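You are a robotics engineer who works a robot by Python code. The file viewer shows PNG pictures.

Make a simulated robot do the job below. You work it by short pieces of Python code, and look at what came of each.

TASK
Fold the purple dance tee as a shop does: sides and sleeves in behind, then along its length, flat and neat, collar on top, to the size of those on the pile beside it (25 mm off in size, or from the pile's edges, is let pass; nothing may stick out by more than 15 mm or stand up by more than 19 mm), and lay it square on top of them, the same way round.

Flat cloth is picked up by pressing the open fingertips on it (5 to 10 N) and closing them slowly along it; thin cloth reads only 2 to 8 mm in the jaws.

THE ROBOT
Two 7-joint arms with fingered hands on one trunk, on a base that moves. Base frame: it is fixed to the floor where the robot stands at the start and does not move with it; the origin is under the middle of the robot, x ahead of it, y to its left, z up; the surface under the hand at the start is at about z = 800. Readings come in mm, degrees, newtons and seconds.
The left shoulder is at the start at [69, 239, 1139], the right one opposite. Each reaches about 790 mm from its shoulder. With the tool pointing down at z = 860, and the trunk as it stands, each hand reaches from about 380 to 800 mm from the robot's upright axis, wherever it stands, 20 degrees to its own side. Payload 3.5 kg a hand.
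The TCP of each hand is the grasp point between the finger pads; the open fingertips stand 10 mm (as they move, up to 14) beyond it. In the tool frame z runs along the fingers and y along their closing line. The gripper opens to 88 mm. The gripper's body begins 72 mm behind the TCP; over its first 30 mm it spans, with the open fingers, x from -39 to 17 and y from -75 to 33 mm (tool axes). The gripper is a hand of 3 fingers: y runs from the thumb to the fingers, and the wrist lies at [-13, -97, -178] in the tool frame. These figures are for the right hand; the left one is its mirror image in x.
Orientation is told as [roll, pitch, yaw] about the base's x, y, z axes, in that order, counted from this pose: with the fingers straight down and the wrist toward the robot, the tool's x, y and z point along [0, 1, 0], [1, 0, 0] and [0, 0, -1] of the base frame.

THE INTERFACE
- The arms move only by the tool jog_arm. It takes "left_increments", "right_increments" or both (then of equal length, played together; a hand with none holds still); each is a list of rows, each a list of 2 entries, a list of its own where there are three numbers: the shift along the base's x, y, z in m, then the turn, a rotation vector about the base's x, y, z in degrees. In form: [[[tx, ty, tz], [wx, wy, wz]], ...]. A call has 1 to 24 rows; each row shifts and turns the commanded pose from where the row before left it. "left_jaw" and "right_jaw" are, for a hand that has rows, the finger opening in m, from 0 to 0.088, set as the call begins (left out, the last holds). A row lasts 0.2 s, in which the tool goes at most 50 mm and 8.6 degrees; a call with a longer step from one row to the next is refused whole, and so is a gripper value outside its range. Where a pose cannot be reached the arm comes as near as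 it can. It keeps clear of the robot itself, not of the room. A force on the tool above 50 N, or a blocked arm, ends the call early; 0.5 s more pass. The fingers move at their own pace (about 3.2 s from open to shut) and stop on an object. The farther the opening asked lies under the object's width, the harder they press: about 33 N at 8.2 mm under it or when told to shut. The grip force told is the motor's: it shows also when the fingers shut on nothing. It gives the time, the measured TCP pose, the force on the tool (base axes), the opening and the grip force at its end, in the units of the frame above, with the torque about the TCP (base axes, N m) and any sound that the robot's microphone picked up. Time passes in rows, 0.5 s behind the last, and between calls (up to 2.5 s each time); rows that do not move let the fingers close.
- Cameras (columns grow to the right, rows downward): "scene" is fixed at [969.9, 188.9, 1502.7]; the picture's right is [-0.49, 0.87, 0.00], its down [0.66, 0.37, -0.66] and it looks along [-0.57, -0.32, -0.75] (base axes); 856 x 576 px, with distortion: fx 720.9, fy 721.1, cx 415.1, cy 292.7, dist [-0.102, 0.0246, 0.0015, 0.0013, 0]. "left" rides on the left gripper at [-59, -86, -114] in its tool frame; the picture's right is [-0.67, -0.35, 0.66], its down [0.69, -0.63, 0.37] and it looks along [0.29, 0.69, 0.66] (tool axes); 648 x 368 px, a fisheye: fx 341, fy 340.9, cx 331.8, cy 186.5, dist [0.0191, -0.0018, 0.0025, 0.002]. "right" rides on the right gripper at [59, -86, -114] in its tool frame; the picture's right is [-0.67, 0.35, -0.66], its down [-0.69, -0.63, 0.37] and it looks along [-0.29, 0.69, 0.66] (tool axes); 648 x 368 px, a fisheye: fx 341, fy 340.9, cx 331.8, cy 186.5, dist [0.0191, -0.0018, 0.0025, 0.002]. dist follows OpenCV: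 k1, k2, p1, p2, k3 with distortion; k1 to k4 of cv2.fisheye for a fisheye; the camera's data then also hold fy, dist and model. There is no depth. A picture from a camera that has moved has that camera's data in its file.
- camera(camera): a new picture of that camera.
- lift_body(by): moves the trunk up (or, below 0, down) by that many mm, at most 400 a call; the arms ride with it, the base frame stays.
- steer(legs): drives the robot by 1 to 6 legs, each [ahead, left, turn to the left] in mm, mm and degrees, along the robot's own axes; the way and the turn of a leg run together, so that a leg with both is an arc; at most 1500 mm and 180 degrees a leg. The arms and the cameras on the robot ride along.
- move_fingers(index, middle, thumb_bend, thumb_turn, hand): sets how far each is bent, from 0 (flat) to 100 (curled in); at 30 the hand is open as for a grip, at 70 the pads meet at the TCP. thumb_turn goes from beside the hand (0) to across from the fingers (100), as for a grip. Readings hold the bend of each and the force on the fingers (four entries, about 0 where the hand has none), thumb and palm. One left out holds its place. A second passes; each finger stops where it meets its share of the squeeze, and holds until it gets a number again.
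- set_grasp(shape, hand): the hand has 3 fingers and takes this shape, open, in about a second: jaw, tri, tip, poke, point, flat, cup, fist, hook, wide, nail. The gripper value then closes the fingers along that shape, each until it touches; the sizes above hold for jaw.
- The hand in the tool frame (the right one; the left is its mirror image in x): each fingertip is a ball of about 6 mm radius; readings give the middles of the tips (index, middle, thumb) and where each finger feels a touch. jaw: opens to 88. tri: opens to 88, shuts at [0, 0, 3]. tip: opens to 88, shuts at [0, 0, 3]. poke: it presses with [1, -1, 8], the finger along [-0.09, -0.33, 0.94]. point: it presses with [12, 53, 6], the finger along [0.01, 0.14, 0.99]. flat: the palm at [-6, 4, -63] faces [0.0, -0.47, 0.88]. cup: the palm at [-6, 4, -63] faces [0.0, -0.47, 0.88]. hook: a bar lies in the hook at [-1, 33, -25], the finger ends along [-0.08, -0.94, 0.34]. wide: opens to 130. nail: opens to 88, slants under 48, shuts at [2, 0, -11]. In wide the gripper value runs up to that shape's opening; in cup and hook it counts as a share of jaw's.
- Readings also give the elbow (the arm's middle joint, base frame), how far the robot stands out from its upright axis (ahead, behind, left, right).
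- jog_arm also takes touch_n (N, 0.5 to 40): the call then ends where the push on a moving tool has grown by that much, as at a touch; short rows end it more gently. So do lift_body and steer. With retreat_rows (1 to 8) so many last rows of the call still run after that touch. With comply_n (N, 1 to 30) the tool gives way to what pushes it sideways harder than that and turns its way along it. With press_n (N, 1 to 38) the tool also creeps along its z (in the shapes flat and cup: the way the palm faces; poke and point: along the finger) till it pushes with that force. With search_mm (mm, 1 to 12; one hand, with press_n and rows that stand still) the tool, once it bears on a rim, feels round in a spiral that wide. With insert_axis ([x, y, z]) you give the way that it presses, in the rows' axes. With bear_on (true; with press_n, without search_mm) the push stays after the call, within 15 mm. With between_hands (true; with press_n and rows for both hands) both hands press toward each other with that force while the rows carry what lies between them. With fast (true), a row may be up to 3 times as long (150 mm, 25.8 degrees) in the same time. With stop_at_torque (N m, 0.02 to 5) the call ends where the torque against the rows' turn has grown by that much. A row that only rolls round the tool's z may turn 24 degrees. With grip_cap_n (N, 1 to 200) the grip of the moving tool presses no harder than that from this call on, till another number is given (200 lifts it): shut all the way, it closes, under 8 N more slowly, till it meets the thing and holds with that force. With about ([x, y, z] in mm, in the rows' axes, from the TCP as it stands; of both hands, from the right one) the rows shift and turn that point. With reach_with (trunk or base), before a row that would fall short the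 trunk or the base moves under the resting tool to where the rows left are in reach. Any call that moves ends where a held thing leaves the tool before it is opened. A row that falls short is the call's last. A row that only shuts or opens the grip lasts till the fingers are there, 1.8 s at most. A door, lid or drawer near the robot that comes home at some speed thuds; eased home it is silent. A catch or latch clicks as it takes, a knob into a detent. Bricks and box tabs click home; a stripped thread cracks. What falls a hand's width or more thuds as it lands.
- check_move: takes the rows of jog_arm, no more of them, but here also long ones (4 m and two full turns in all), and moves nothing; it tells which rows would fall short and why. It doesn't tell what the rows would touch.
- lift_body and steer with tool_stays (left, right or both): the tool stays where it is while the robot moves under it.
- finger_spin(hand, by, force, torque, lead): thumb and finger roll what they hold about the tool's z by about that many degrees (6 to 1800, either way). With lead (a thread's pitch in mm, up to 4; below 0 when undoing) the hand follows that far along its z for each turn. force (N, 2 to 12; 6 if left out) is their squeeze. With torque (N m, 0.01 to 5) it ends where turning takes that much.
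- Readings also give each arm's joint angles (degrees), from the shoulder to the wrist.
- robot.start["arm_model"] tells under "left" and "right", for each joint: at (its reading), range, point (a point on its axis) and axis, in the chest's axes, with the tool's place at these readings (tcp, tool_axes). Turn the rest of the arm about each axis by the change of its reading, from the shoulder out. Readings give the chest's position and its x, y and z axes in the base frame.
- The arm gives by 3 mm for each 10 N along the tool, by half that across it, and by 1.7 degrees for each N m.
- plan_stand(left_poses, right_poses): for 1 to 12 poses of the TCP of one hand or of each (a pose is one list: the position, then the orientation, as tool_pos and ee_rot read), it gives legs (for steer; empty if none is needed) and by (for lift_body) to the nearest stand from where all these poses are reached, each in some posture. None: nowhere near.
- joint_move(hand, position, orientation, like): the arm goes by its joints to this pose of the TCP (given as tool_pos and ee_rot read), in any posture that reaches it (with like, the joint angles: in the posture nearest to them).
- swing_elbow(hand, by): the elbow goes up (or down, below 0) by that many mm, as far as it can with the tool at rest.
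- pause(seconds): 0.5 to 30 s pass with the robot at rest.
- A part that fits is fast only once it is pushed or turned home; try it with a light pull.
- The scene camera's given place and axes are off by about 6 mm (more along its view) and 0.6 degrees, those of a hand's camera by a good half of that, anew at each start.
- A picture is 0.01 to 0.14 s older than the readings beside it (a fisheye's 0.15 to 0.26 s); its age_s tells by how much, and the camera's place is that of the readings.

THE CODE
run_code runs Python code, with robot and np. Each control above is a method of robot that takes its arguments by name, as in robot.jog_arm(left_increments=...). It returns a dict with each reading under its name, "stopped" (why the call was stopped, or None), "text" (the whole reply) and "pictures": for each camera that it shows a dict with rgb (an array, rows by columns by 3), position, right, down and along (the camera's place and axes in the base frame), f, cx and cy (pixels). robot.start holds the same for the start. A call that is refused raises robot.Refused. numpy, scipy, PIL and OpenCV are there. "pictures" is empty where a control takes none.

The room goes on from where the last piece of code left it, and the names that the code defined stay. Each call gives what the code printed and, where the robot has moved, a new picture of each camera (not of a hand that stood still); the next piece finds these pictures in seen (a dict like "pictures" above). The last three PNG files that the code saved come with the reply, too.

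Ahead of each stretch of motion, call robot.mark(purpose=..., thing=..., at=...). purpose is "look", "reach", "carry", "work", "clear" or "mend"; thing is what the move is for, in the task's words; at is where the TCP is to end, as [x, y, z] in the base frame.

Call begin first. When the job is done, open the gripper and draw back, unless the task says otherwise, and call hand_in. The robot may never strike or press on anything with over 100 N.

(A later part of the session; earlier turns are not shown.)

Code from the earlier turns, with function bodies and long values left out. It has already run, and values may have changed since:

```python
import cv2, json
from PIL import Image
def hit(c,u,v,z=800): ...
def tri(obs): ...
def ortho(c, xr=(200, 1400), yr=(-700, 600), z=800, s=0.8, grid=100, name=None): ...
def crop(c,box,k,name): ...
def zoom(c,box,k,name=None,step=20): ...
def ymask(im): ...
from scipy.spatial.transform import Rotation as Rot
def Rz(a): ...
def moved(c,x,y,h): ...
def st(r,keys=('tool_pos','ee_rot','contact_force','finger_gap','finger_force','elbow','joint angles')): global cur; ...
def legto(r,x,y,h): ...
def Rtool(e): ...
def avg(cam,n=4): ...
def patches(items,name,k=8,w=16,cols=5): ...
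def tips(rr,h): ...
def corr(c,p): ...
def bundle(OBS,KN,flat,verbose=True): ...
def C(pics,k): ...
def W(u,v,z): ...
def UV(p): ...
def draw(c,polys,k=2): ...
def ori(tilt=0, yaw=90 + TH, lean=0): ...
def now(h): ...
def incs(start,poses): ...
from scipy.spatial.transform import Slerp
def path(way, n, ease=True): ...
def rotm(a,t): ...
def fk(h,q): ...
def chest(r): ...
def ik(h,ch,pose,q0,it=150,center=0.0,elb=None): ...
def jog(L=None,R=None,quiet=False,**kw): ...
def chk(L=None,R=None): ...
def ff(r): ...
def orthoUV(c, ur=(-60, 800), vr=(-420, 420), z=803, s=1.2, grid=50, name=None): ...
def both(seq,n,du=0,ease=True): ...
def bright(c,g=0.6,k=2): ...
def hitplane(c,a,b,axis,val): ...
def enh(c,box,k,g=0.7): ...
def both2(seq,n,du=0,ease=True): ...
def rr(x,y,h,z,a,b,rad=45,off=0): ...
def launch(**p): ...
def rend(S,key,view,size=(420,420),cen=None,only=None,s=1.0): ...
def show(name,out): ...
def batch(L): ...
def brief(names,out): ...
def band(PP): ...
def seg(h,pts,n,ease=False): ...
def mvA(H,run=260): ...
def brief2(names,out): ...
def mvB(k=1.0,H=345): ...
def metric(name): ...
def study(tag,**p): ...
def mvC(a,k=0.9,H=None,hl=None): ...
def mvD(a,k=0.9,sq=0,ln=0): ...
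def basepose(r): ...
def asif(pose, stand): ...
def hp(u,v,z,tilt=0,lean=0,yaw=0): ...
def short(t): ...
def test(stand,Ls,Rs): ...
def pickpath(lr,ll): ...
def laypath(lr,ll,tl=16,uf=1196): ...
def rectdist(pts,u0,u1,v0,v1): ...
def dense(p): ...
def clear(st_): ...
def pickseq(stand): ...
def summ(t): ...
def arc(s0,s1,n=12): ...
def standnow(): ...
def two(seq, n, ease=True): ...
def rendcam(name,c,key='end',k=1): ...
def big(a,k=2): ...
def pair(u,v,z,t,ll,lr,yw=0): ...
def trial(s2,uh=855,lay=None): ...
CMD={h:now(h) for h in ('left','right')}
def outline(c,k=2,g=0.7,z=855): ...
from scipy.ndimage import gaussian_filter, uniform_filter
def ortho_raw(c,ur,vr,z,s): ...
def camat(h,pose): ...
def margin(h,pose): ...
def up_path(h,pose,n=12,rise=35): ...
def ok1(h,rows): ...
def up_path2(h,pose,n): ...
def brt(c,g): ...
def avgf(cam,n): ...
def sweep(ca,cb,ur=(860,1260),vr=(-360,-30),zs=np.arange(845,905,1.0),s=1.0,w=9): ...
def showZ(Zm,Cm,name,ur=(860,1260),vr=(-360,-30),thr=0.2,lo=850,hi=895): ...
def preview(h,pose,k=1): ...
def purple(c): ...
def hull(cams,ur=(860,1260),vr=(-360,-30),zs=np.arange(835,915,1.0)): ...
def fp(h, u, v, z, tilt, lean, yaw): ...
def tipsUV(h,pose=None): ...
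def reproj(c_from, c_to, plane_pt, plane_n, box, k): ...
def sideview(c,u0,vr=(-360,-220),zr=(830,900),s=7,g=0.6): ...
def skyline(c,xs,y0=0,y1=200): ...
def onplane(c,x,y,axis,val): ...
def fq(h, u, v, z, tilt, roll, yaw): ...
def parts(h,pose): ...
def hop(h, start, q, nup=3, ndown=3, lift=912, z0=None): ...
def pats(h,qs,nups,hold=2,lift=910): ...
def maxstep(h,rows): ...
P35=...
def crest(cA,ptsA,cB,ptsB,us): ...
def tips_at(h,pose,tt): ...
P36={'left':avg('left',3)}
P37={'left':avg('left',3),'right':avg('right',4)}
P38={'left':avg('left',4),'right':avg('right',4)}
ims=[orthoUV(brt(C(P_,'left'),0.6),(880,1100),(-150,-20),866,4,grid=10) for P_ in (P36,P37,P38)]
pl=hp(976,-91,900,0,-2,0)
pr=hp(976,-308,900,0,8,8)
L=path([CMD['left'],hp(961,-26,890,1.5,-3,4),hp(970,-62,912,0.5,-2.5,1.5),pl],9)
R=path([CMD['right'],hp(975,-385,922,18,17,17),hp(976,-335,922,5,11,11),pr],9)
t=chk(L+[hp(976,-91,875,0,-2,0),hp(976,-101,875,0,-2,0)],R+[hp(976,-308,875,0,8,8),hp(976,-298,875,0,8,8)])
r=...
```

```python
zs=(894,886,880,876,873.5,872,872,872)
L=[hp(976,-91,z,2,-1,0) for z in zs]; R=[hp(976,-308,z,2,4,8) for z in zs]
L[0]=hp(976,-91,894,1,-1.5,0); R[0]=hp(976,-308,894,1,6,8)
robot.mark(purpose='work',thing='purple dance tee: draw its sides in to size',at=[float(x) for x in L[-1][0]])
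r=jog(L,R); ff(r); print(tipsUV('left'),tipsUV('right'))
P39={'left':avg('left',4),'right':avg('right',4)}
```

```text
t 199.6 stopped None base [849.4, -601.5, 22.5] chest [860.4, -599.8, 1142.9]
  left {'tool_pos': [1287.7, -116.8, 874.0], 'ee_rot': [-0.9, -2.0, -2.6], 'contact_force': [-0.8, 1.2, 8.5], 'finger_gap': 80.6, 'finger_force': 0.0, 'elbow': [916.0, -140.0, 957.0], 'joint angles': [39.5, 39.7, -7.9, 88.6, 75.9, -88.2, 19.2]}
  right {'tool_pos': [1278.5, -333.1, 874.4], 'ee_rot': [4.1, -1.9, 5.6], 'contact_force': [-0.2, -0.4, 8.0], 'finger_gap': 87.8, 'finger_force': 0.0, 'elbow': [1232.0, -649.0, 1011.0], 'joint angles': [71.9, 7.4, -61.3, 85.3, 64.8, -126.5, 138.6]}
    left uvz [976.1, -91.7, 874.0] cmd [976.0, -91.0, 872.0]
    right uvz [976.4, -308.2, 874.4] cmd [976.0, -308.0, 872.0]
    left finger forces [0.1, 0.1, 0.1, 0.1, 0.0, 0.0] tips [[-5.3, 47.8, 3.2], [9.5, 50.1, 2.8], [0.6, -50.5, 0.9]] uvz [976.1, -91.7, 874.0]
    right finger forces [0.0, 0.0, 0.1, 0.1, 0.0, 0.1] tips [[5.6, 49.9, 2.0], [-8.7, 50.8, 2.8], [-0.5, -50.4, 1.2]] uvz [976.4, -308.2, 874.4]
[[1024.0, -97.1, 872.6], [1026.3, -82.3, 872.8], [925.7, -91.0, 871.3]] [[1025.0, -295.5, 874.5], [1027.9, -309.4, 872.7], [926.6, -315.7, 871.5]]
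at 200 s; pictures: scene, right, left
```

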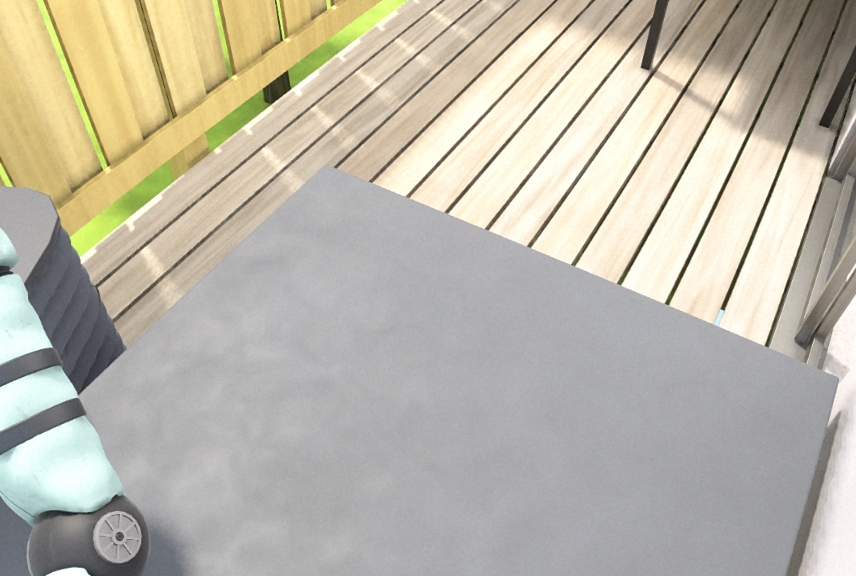

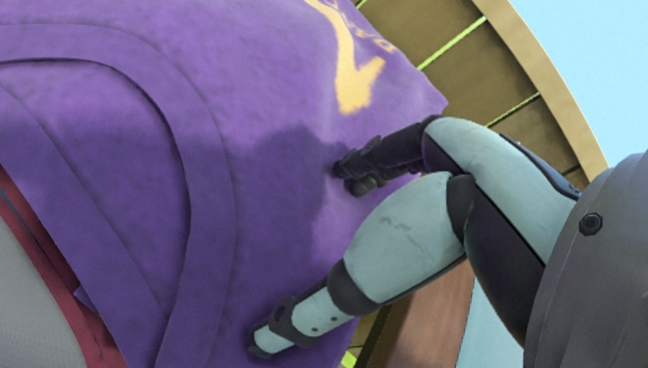

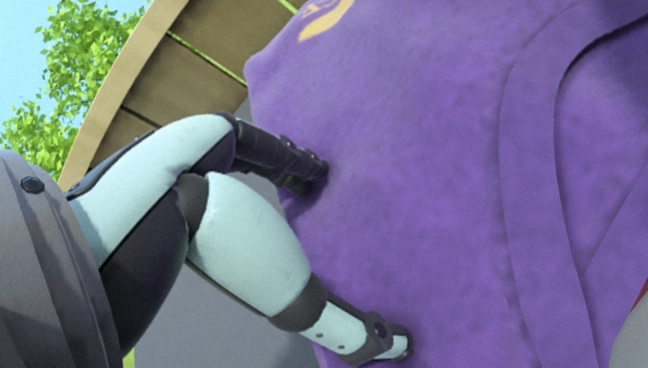

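```python
ss=(0.12,0.35,0.62,0.86,1,1)
L=[hp(976,-91-12*s,872+0.6*s,2,-1,0) for s in ss]; R=[hp(976,-308+11*s,872+0.8*s,2,4,8) for s in ss]
r=jog(L,R); ff(r); print(tipsUV('left'),tipsUV('right'))
P40={'left':avg('left',4),'right':avg('right',4)}
a=np.vstack([orthoUV(brt(C(P_,'left'),0.6),(880,1130),(-210,-30),873,3.5,grid=10) for P_ in (P39,P40)])
b=np.vstack([orthoUV(brt(C(P_,'right'),0.8),(880,1130),(-370,-190),873,3.5,grid=10) for P_ in (P39,P40)])
Image.fromarray(np.hstack([a,b])).save('o1.png')
```

```text
t 204.0 stopped None base [849.4, -601.5, 22.5] chest [860.3, -599.8, 1142.9]
  left {'tool_pos': [1287.0, -127.6, 874.3], 'ee_rot': [-0.9, -2.1, -2.5], 'contact_force': [-0.8, 4.8, 5.0], 'finger_gap': 77.0, 'finger_force': 0.1, 'elbow': [915.0, -141.0, 954.0], 'joint angles': [39.1, 39.4, -8.6, 90.7, 75.1, -88.7, 21.4]}
  right {'tool_pos': [1278.9, -323.6, 874.4], 'ee_rot': [3.8, -2.2, 5.5], 'contact_force': [-1.8, -5.3, 6.0], 'finger_gap': 78.1, 'finger_force': 0.0, 'elbow': [1228.0, -639.0, 1014.0], 'joint angles': [73.0, 5.8, -61.5, 82.2, 63.9, -125.2, 137.6]}
    left uvz [975.9, -102.5, 874.3] cmd [976.0, -103.0, 872.6]
    right uvz [976.4, -298.7, 874.4] cmd [976.0, -297.0, 872.8]
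    left finger forces [0.0, 0.0, 0.0, 0.0, 0.0, 0.0] tips [[-5.9, 49.1, 2.2], [9.4, 49.8, 3.1], [-1.2, -46.4, 1.0]] uvz [975.9, -102.5, 874.3]
    right finger forces [0.0, 0.1, 0.1, 0.1, 0.1, 0.0] tips [[5.6, 49.9, 2.0], [-9.9, 49.0, 3.4], [-0.4, -47.1, 0.8]] uvz [976.4, -298.7, 874.4]
[[1025.0, -108.5, 874.0], [1025.8, -93.2, 872.9], [929.6, -103.7, 871.6]] [[1025.0, -286.1, 874.7], [1026.3, -301.4, 872.2], [929.8, -305.6, 871.8]]
at 205 s; pictures: scene, right, left, o1.png
```

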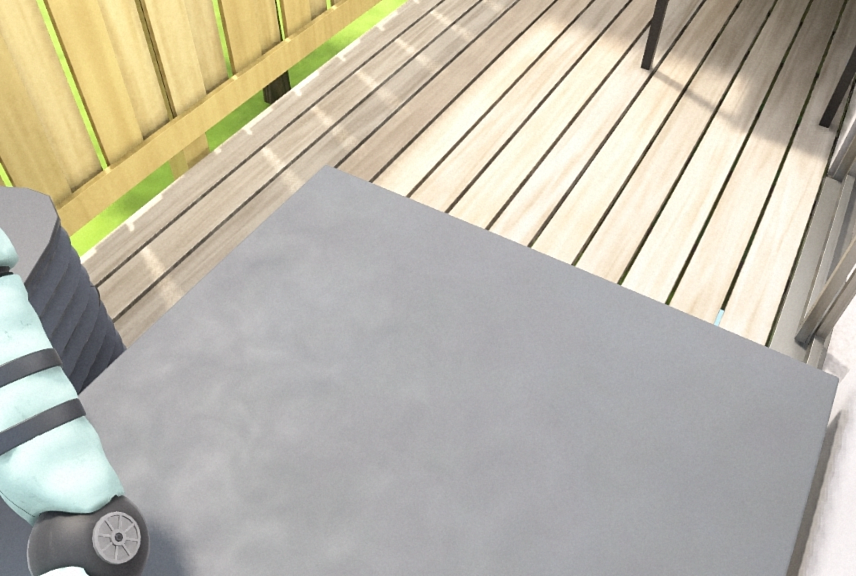

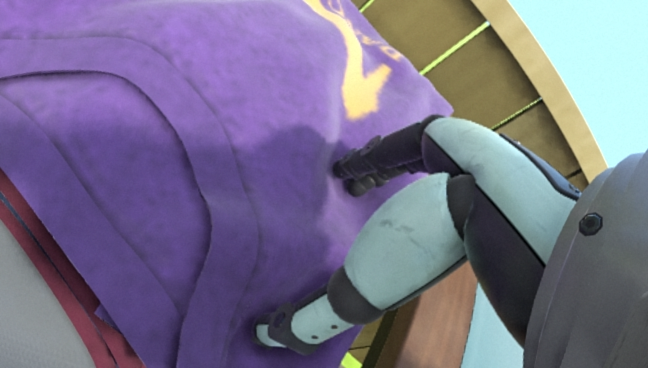

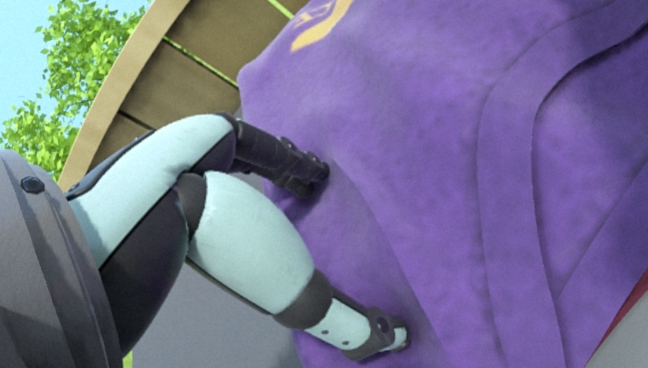

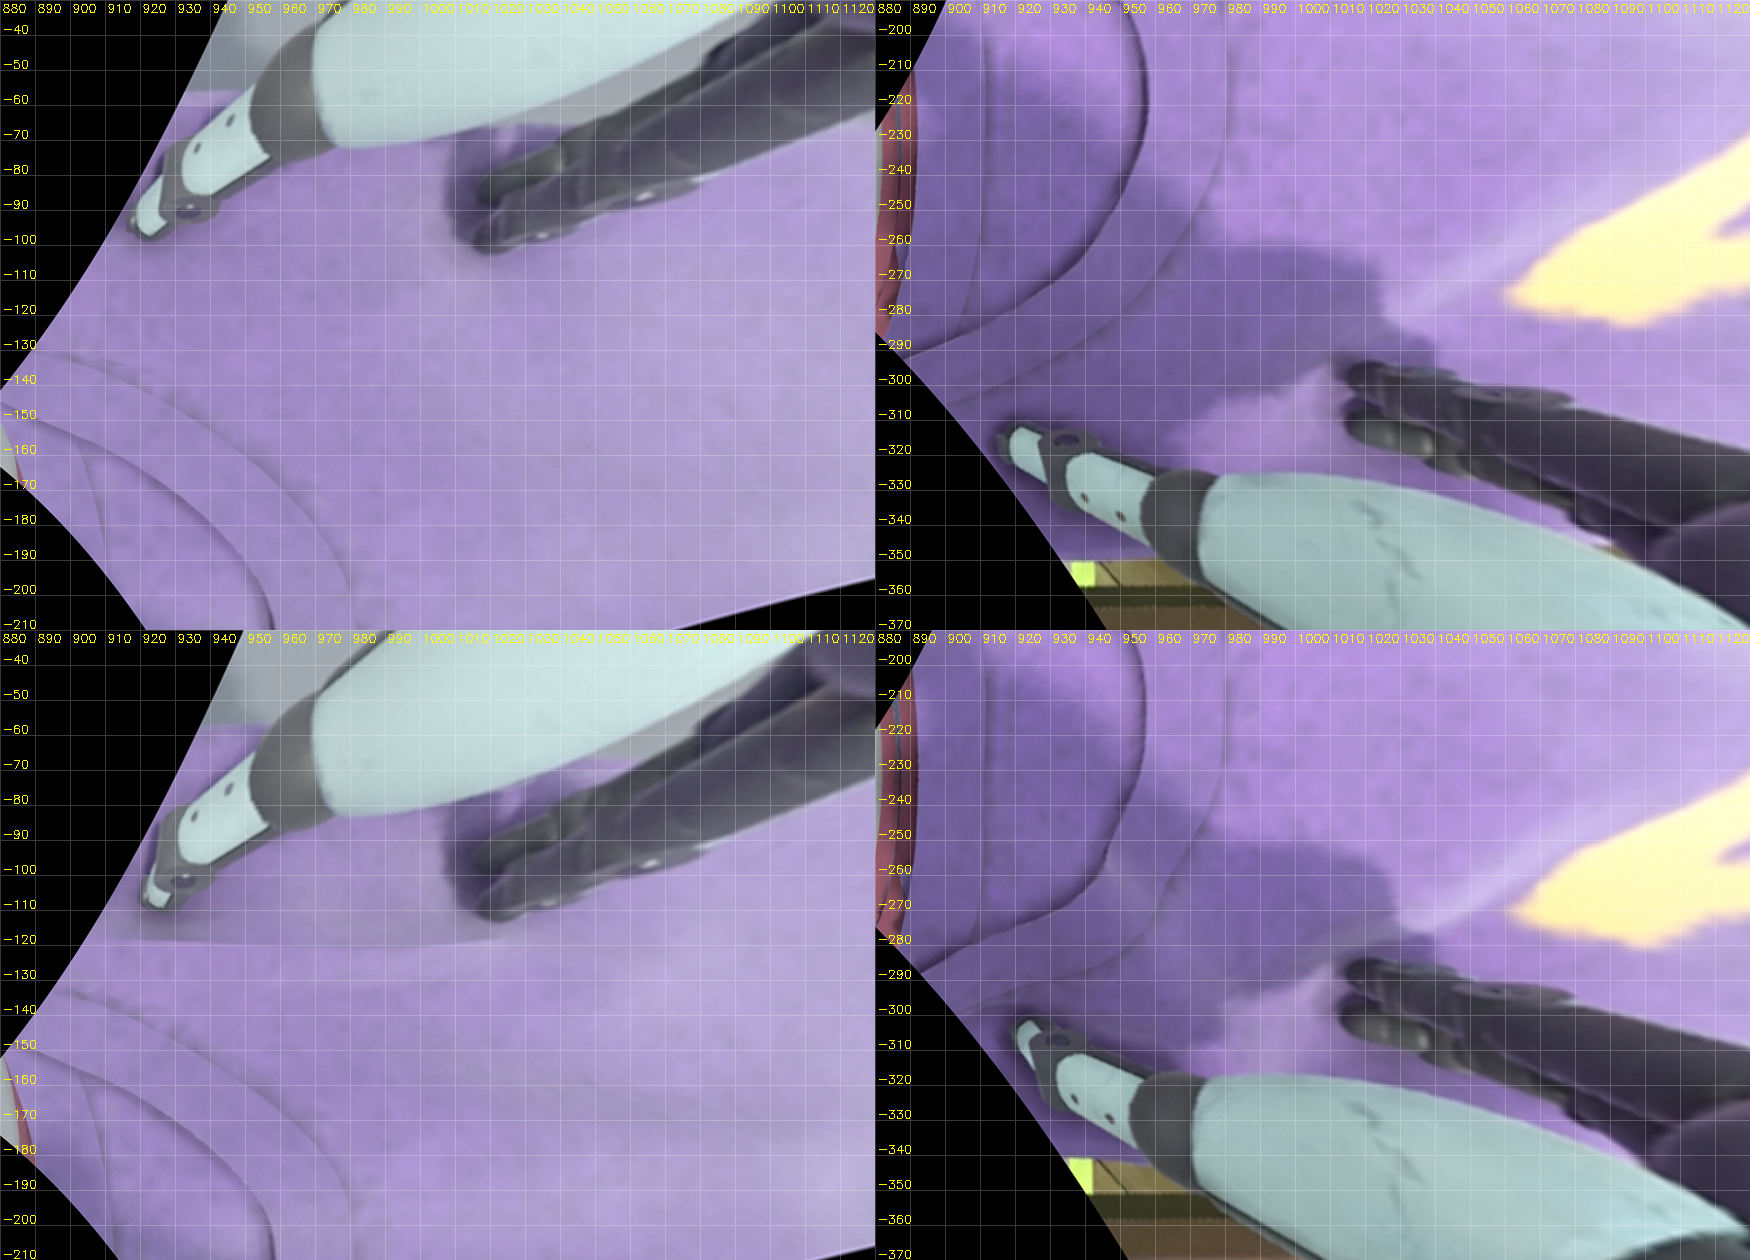

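```python
pl=hp(922,-38,1088,-4,-17,0); pr=hp(930,-355,1085,-5,20,4)
def up_path3(h,pose,n):
    p0,R0=CMD[h]; sl=Slerp([0,1],Rot.concatenate([R0,pose[1]])); d=pose[0]-p0
    return path([CMD[h],(p0+[0,0,35],sl(0.02)),(p0+d*[0.35,0.35,0.55],sl(0.45)),pose],n)
L=up_path3('left',pl,10); R=up_path3('right',pr,10)
t=chk(L,R)
if 'every row' in t:
    robot.mark(purpose='clear',thing='purple dance tee',at=[float(x) for x in pr[0]])
    r=jog(L,R); ff(r)
```

```text
every row is in reach
left fingertips at the last pose, as now bent (base frame): [[1286.0, -69.0, 1082.0], [1286.0, -55.0, 1077.0], [1191.0, -60.0, 1088.0]]
right fingertips at the last pose, as now bent (base frame): [[1279.0, -372.0, 1079.0], [1280.0, -385.0, 1073.0], [1185.0, -378.0, 1087.0]]
t 209.5 stopped None base [849.4, -601.5, 22.5] chest [861.6, -598.8, 1143.6]
  left {'tool_pos': [1236.3, -60.7, 1086.8], 'ee_rot': [-17.1, 4.1, -2.6], 'contact_force': [-1.0, -0.7, -1.1], 'finger_gap': 83.2, 'finger_force': 0.0, 'elbow': [931.0, -80.0, 1100.0], 'joint angles': [62.2, 60.0, -6.4, 73.6, 123.4, -120.4, 38.9]}
  right {'tool_pos': [1230.8, -377.6, 1084.0], 'ee_rot': [19.9, 5.1, 1.3], 'contact_force': [-0.7, -0.7, -0.6], 'finger_gap': 79.9, 'finger_force': 0.1, 'elbow': [1290.0, -699.0, 1207.0], 'joint angles': [103.0, 31.1, -61.7, 111.1, 109.7, -126.8, 170.1]}
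    left uvz [922.3, -37.9, 1086.8] cmd [922.0, -38.0, 1088.0]
    right uvz [930.7, -354.7, 1084.0] cmd [930.0, -355.0, 1085.0]
    left finger forces [0.1, 0.0, 0.0, 0.0, 0.0, 0.0] tips [[-5.1, 50.1, 1.9], [9.4, 49.8, 3.1], [0.3, -50.5, 1.8]] uvz [922.3, -37.9, 1086.8]
    right finger forces [0.0, 0.0, 0.0, 0.0, 0.0, 0.0] tips [[5.1, 48.7, 1.8], [-9.2, 49.2, 4.1], [0.4, -49.6, 0.6]] uvz [930.7, -354.7, 1084.0]
at 210 s; pictures: scene, right, left
```

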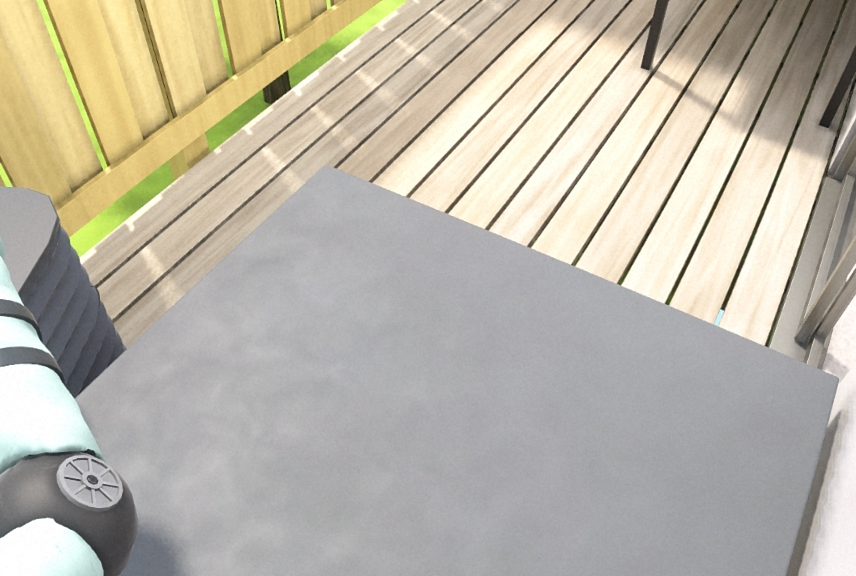

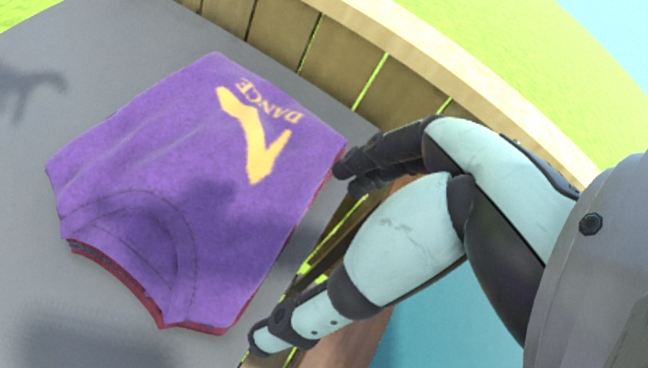

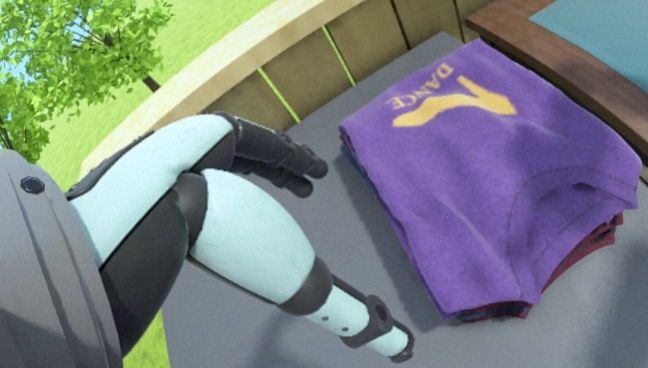

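```python
Q={'left':avgf('left',24),'right':avgf('right',24)}
P41={h:dict(Q[h],rgb=Q[h]['rgb'].round().astype('u1')) for h in Q}
gl=C(P41,'left'); gr=C(P41,'right'); print(UV(gl['position']),UV(gr['position']))
Image.fromarray(enh(gl,(320,25,648,345),4,0.6)).save('l0.png')
Image.fromarray(enh(gr,(30,35,360,350),4,0.8)).save('r0.png')
a=orthoUV(brt(gl,0.6),(840,1270),(-380,-30),866,2.2,grid=20); b=orthoUV(brt(gr,0.8),(840,1270),(-380,-30),866,2.2,grid=20)
Image.fromarray(np.hstack([a,b])).save('o1.png')
```

```text
[ 843.8  -59.7 1214.9] [ 849.6 -347.5 1216. ]
at 215 s; pictures: l0.png, r0.png, o1.png
```

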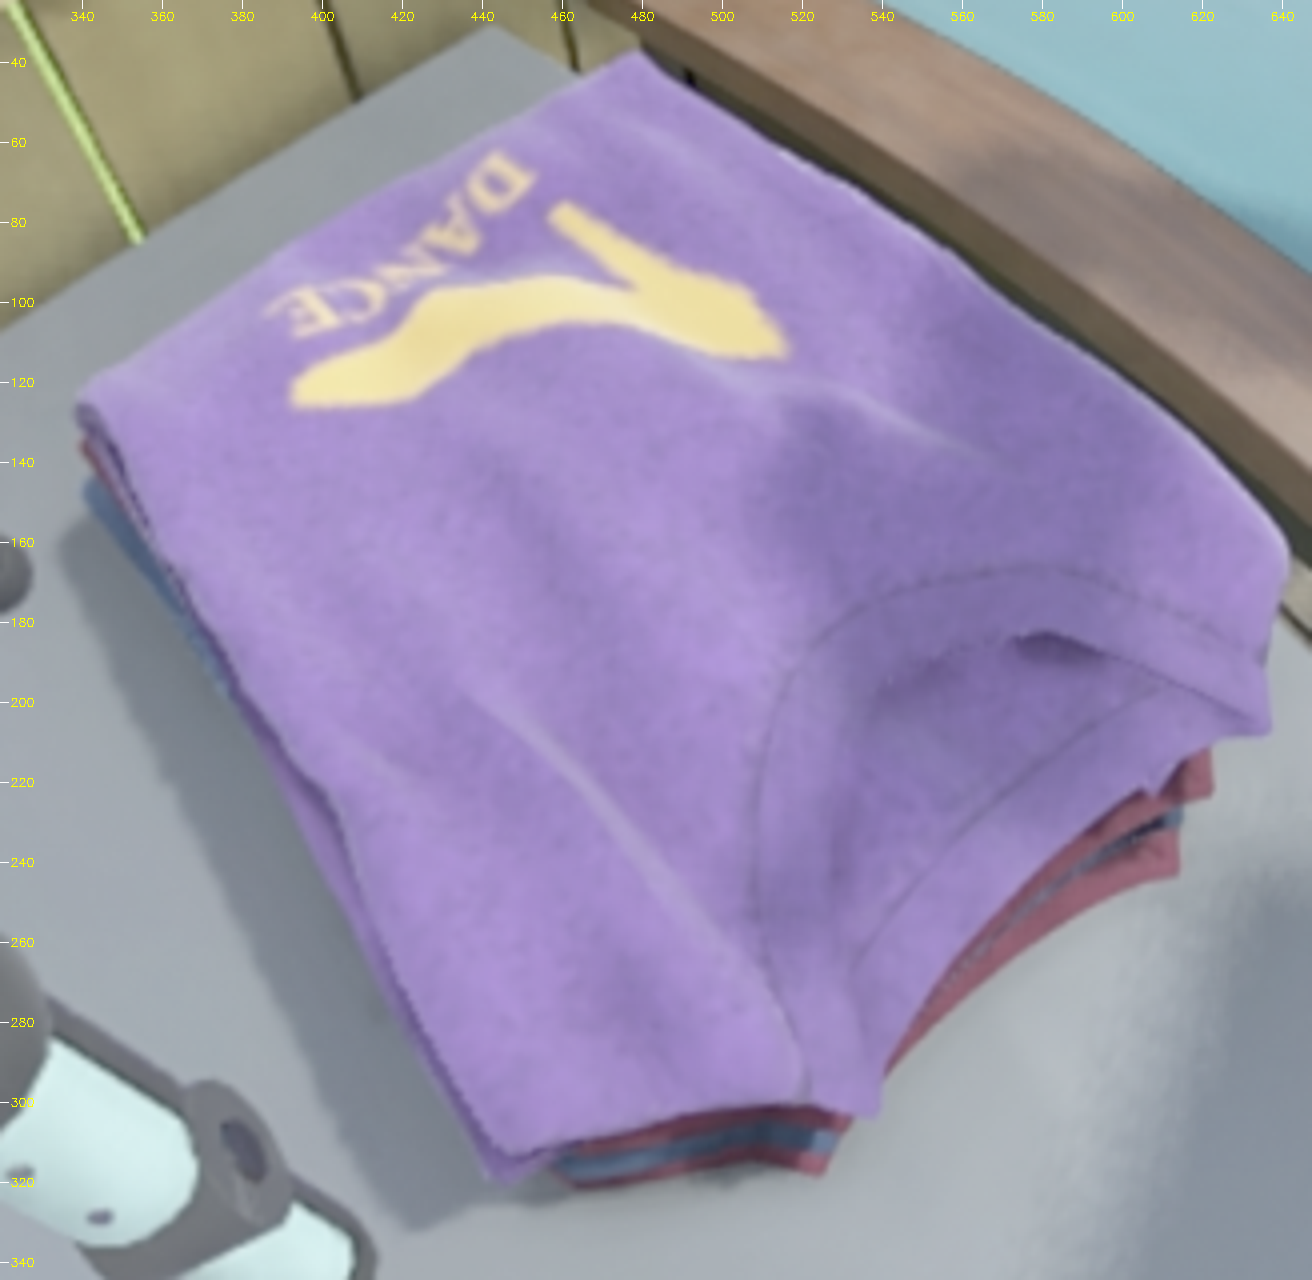

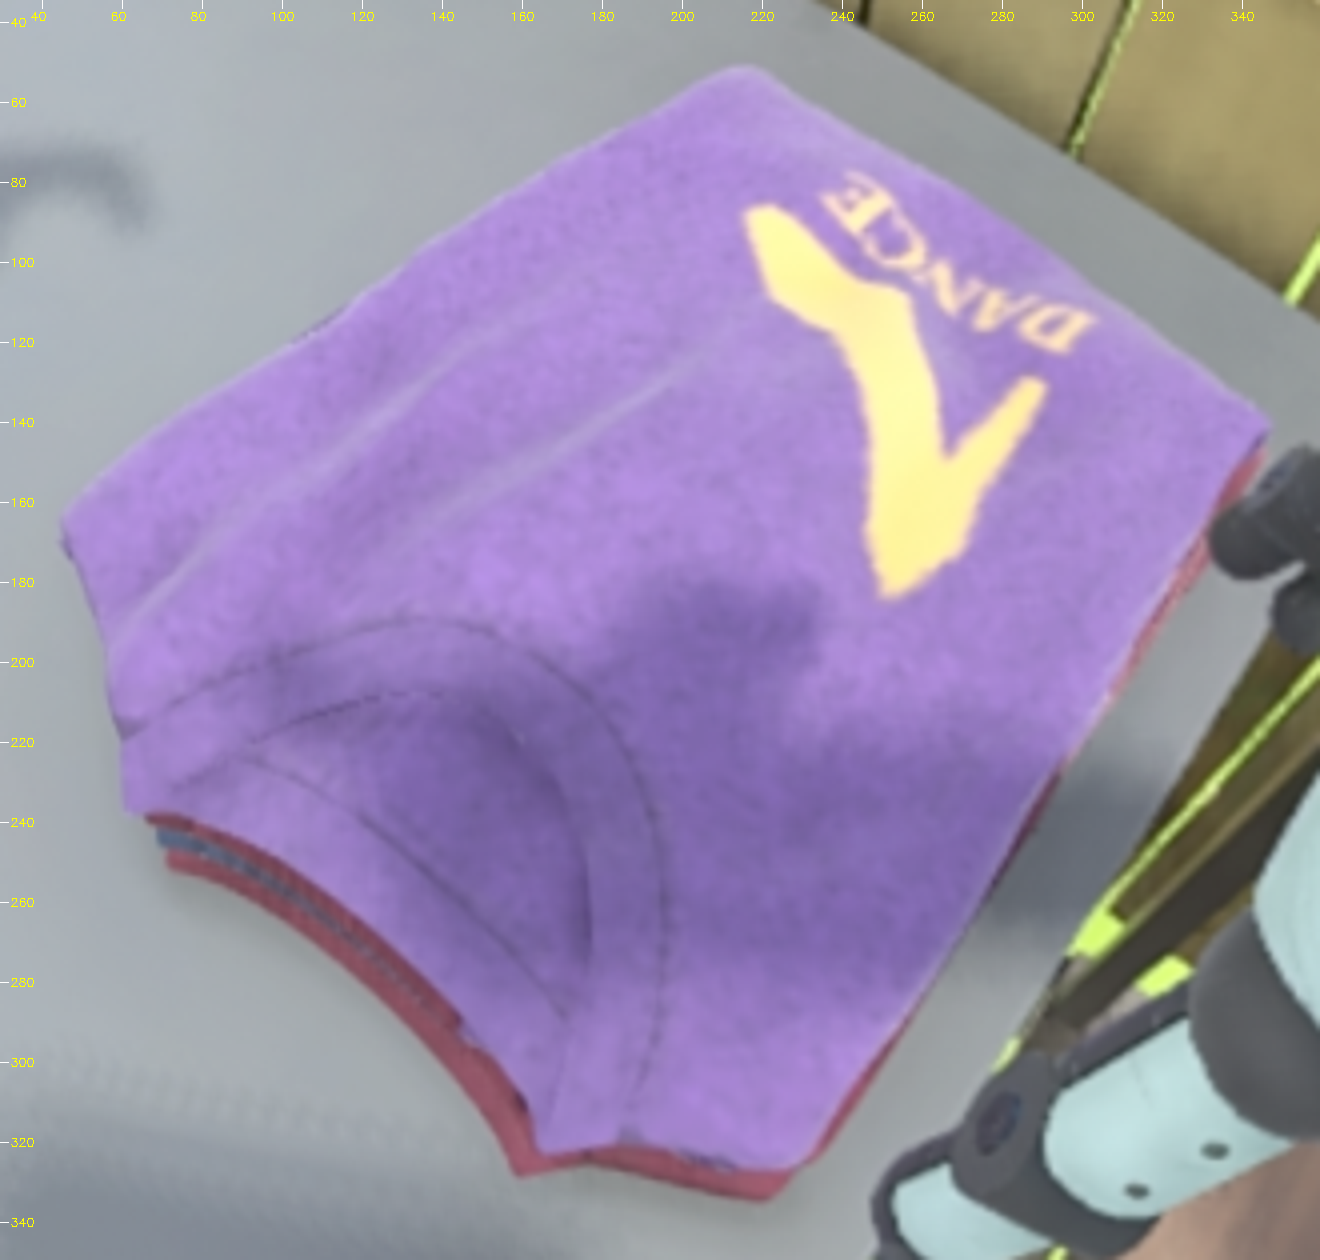

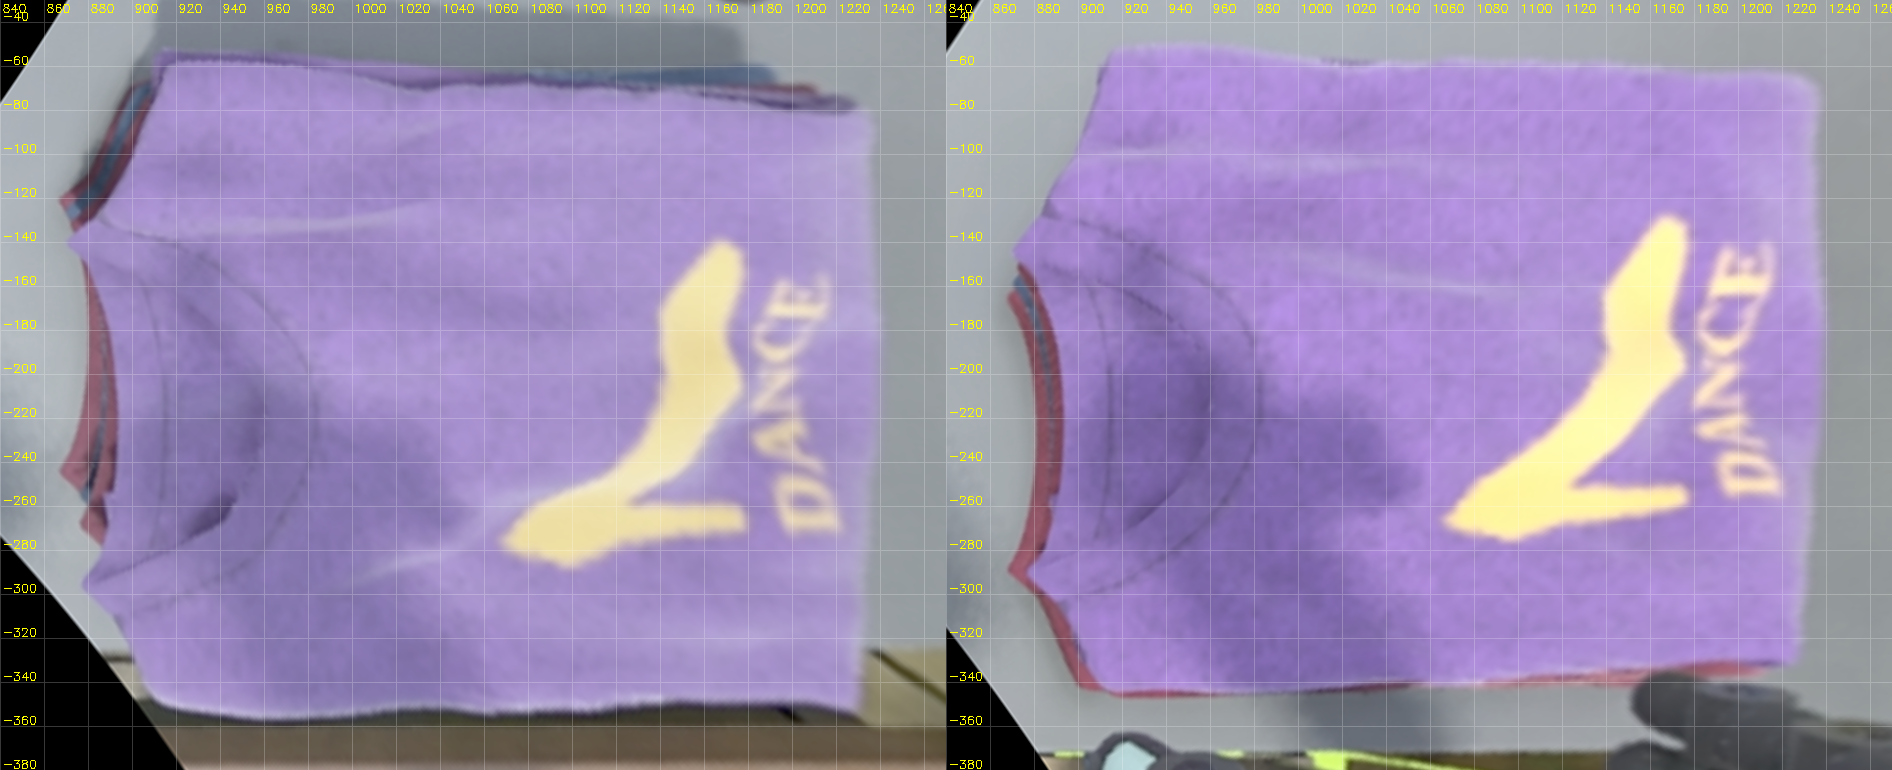

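```python
ql=C(Q,'left'); qr=C(Q,'right')
def sweep2(ca,cb,ur=(860,1260),vr=(-360,-30),zs=np.arange(855,905,0.75),s=1.0,wu=16,wv=4):
    sc=[]
    for z in zs:
        ims=[]
        for c in (ca,cb):
            a,ok=ortho_raw(c,ur,vr,z,s); g=np.log(a.astype('f4').sum(2)+10)
            g=gaussian_filter(g,(0.9,1.0))-gaussian_filter(g,(0.9,5.0))   # high-pass along u only: drops the long sheen lines
            g=g/np.sqrt(gaussian_filter(g*g,4)+1e-5); ims.append(g)
        a,b=ims; w=(wv,wu); sc.append(gaussian_filter(a*b,w)/np.sqrt(gaussian_filter(a*a,w)*gaussian_filter(b*b,w)+1e-9))
    sc=np.array(sc); return zs,sc
zs_,SC=sweep2(ql,qr)
# cross-sections: score over (v,z) for bands of u
rows=[]
for u in (925,955,985,1015,1045,1085,1125,1190):
    sl=SC[:,:,u-860-8:u-860+8].mean(2)[::-1]
    im=cv2.applyColorMap(np.clip(sl/0.7*255,0,255).astype('u1'),cv2.COLORMAP_INFERNO)[...,::-1]
    im=cv2.resize(np.ascontiguousarray(im),(330*4,200),interpolation=cv2.INTER_LINEAR)
    for z in (860,870,880,890,900):
        y=int((zs_[-1]+0.375-z)/0.75*200/len(zs_)); cv2.line(im,(0,y),(1320,y),(90,160,90),1); cv2.putText(im,str(z),(0,y),0,0.4,(255,255,255),1)
    for v in range(-340,-30,40): cv2.putText(im,str(v),((-30-v)*4-15,195),0,0.4,(255,255,255),1)
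    cv2.putText(im,f'u={u}',(1200,20),0,0.6,(255,255,255),2); rows.append(im)
Image.fromarray(np.vstack(rows)).save('z.png')
```

```text
at 215 s; pictures: z.png
```

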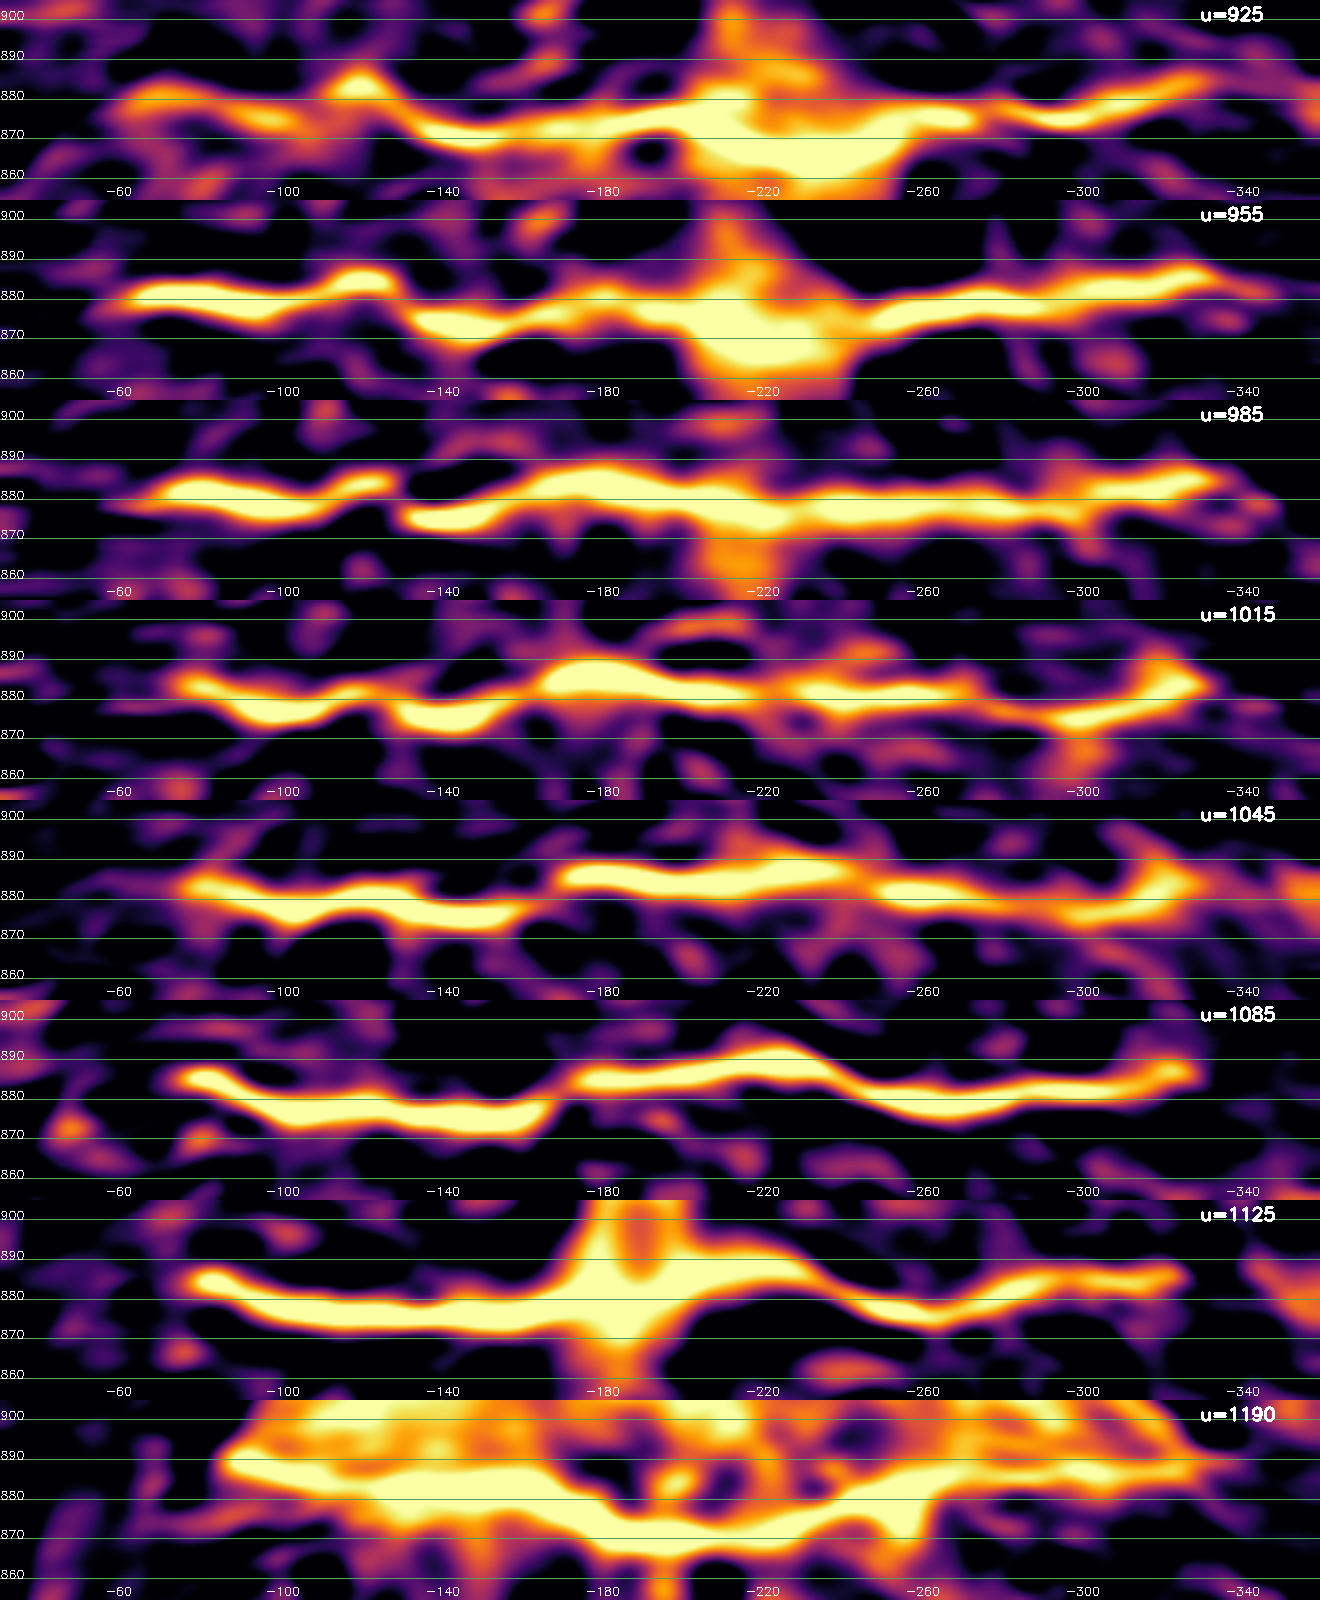

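```python
def approach(h,q,n,ndown=3,lift=915):
    qa=list(q); qa[2]=lift; top=fq(h,*qa); end=fq(h,*q); s=CMD[h]; sl=Slerp([0,1],Rot.concatenate([s[1],top[1]]))
    mid=(s[0]+(top[0]-s[0])*[0.72,0.72,0.55],sl(0.7))
    Pp=np.array([s[0],mid[0],top[0]]); rows=path([s,mid,top],n,ease=True)
    zs={3:[0.4,0.8,1],4:[0.3,0.62,0.88,1]}[ndown]
    return rows+[(top[0]+(end[0]-top[0])*k,end[1]) for k in zs]
qR=[(1135,-210,865,17,4,62),(1097,-212,865,17,4,62),(1059,-215,865,17,4,62)]
qL=[(1219,-92,862,17,-10,2),(1196,-88,863,17,-12,2)]
for q in qR: print(parts('right',fq('right',*q)))
for q in qL: print(parts('left',fq('left',*q)))
R=approach('right',qR[0],10); R+=[R[-1]]*2; rr_=hop('right',R[-1],qR[1],3,3,906); R+=rr_+[rr_[-1]]*3
L=approach('left',qL[0],13,4); L+=[L[-1]]*7
print(len(L),len(R),maxstep('left',L),maxstep('right',R))
print(min(np.linalg.norm(np.array(a)-b) for pl_,pr_ in zip(L,R) for a in parts('left',pl_).values() for b in np.array(list(parts('right',pr_).values()))))
t=chk(L,R)
```

```text
{'idx': [1125, -210, 866], 'mid': [1145, -210, 864], 'thumb': [1086, -232, 877], 'palm': [1100, -293, 884], 'cam': [996, -353, 910], 'wrist': [1050, -414, 963]}
{'idx': [1087, -212, 866], 'mid': [1107, -212, 864], 'thumb': [1048, -234, 877], 'palm': [1062, -295, 884], 'cam': [958, -355, 910], 'wrist': [1012, -416, 963]}
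{'idx': [1049, -215, 866], 'mid': [1069, -215, 864], 'thumb': [1010, -237, 877], 'palm': [1024, -298, 884], 'cam': [920, -358, 910], 'wrist': [974, -419, 963]}
{'idx': [1214, -101, 864], 'mid': [1224, -83, 860], 'thumb': [1178, -125, 877], 'palm': [1129, -85, 880], 'cam': [1030, -149, 913], 'wrist': [998, -69, 958]}
{'idx': [1191, -97, 866], 'mid': [1201, -79, 860], 'thumb': [1155, -120, 879], 'palm': [1106, -81, 880], 'cam': [1007, -143, 916], 'wrist': [975, -62, 958]}
24 24 (np.float64(30.8), np.float64(2.4)) (np.float64(35.9), np.float64(8.7))
87.28115489611719
every row is in reach
left fingertips at the last pose, as now bent (base frame): [[1504.0, -138.0, 832.0], [1504.0, -124.0, 827.0], [1408.0, -137.0, 803.0]]
right fingertips at the last pose, as now bent (base frame): [[1384.0, -264.0, 834.0], [1397.0, -269.0, 831.0], [1339.0, -347.0, 805.0]]
at 217 s; pictures: scene
```

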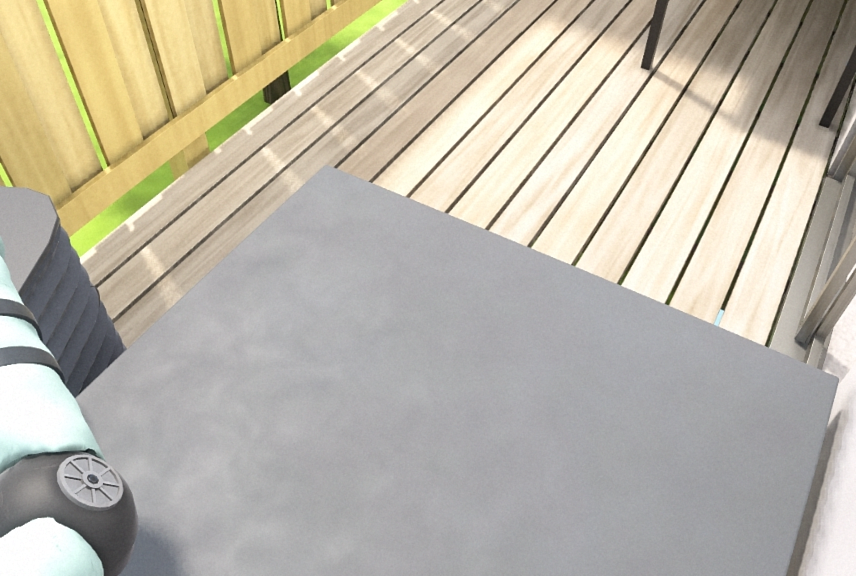

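```python
qL=[(1219,-92,862,16.5,-12,2),(1196,-88,863,16.5,-12,2)]
R=approach('right',qR[0],11); R+=[R[-1]]*2; rr_=hop('right',R[-1],qR[1],3,3,906); R+=rr_+[rr_[-1]]*2
L=approach('left',qL[0],13,4); L+=[L[-1]]*7
okk=len(L)==len(R)==24 and maxstep('right',R)[1]<8.6 and 'every row' in chk(L,R)
print(okk,maxstep('right',R))
if okk:
    robot.mark(purpose='reach',thing='purple dance tee: last high spots',at=[float(x) for x in R[13][0]])
    robot.set_grasp(shape='flat',hand='right'); r=robot.set_grasp(shape='flat',hand='left'); st(r); ff(r)
    assert r['left_shape']=='flat' and r['right_shape']=='flat' and r['left_fingertips'][2][1]>30 and r['right_fingertips'][2][1]>30
    robot.mark(purpose='work',thing='purple dance tee: press it flat',at=[float(x) for x in R[-1][0]])
    r=jog(L,R); ff(r); print(tipsUV('left'),tipsUV('right'))
```

```text
every row is in reach
left fingertips at the last pose, as now bent (base frame): [[1504.0, -139.0, 832.0], [1504.0, -125.0, 827.0], [1407.0, -139.0, 804.0]]
right fingertips at the last pose, as now bent (base frame): [[1384.0, -264.0, 834.0], [1397.0, -269.0, 831.0], [1338.0, -347.0, 805.0]]
True (np.float64(32.5), np.float64(8.0))
t 221.0 stopped None base [849.4, -601.5, 22.5] chest [861.3, -598.9, 1143.7]
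  left {'tool_pos': [1236.1, -60.9, 1086.9], 'ee_rot': [-17.0, 4.1, -2.6], 'contact_force': [-0.5, -0.8, -0.9], 'finger_gap': 0.0, 'finger_force': 0.0, 'elbow': [931.0, -80.0, 1100.0], 'joint angles': [62.1, 60.0, -6.4, 73.7, 123.4, -120.3, 38.9]}
  right {'tool_pos': [1230.4, -377.6, 1084.1], 'ee_rot': [19.8, 5.1, 1.3], 'contact_force': [-0.7, -0.9, -0.6], 'finger_gap': 0.0, 'finger_force': 0.1, 'elbow': [1290.0, -698.0, 1207.0], 'joint angles': [103.0, 31.1, -61.7, 111.1, 109.7, -126.8, 170.1]}
    left finger forces [0.0, 0.1, 0.0, 0.0, 0.0, 0.0] tips [[-9.3, 79.7, -19.3], [10.5, 86.9, -13.8], [-41.6, 43.4, -37.4]] uvz [922.1, -38.1, 1086.9]
    right finger forces [0.0, 0.0, 0.1, 0.0, 0.0, 0.1] tips [[9.7, 77.6, -15.5], [-9.0, 87.3, -13.0], [33.8, 48.2, -39.7]] uvz [930.3, -354.8, 1084.1]
t 226.3 stopped None base [849.4, -601.5, 22.5] chest [860.0, -600.1, 1142.7]
  left {'tool_pos': [1455.6, -136.2, 823.5], 'ee_rot': [-12.4, -17.1, 2.9], 'contact_force': [-1.3, 0.5, 7.3], 'finger_gap': 80.6, 'finger_force': 0.1, 'elbow': [1056.0, -214.0, 1016.0], 'joint angles': [65.7, 20.7, -4.0, 26.3, 76.9, -48.0, -26.9]}
  right {'tool_pos': [1363.1, -306.3, 826.2], 'ee_rot': [4.1, -18.3, 58.4], 'contact_force': [-0.7, -0.4, 9.0], 'finger_gap': 80.6, 'finger_force': 0.0, 'elbow': [1258.0, -727.0, 995.0], 'joint angles': [65.1, 21.6, -63.0, 76.1, 39.5, -43.7, 55.2]}
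    left uvz [1144.7, -103.8, 823.5] cmd [1143.6, -102.7, 821.0]
    right uvz [1059.7, -277.7, 826.2] cmd [1059.5, -277.5, 822.7]
    left finger forces [0.0, 0.1, 0.1, 0.0, 0.0, 0.0] tips [[-10.2, 80.5, -22.1], [10.6, 90.6, -19.0], [-34.5, 47.4, -39.1]] uvz [1144.7, -103.8, 823.5]
    right finger forces [0.0, 0.0, 0.1, 0.0, 0.1, 0.0] tips [[9.9, 81.7, -23.5], [-8.9, 92.1, -20.7], [34.3, 46.9, -39.7]] uvz [1059.7, -277.7, 826.2]
[[1214.8, -102.4, 869.9], [1224.8, -81.7, 865.7], [1178.9, -126.0, 881.0]] [[1086.6, -212.6, 874.8], [1108.2, -211.9, 874.1], [1047.5, -235.1, 880.9]]
at 226 s; pictures: scene, right, left
```

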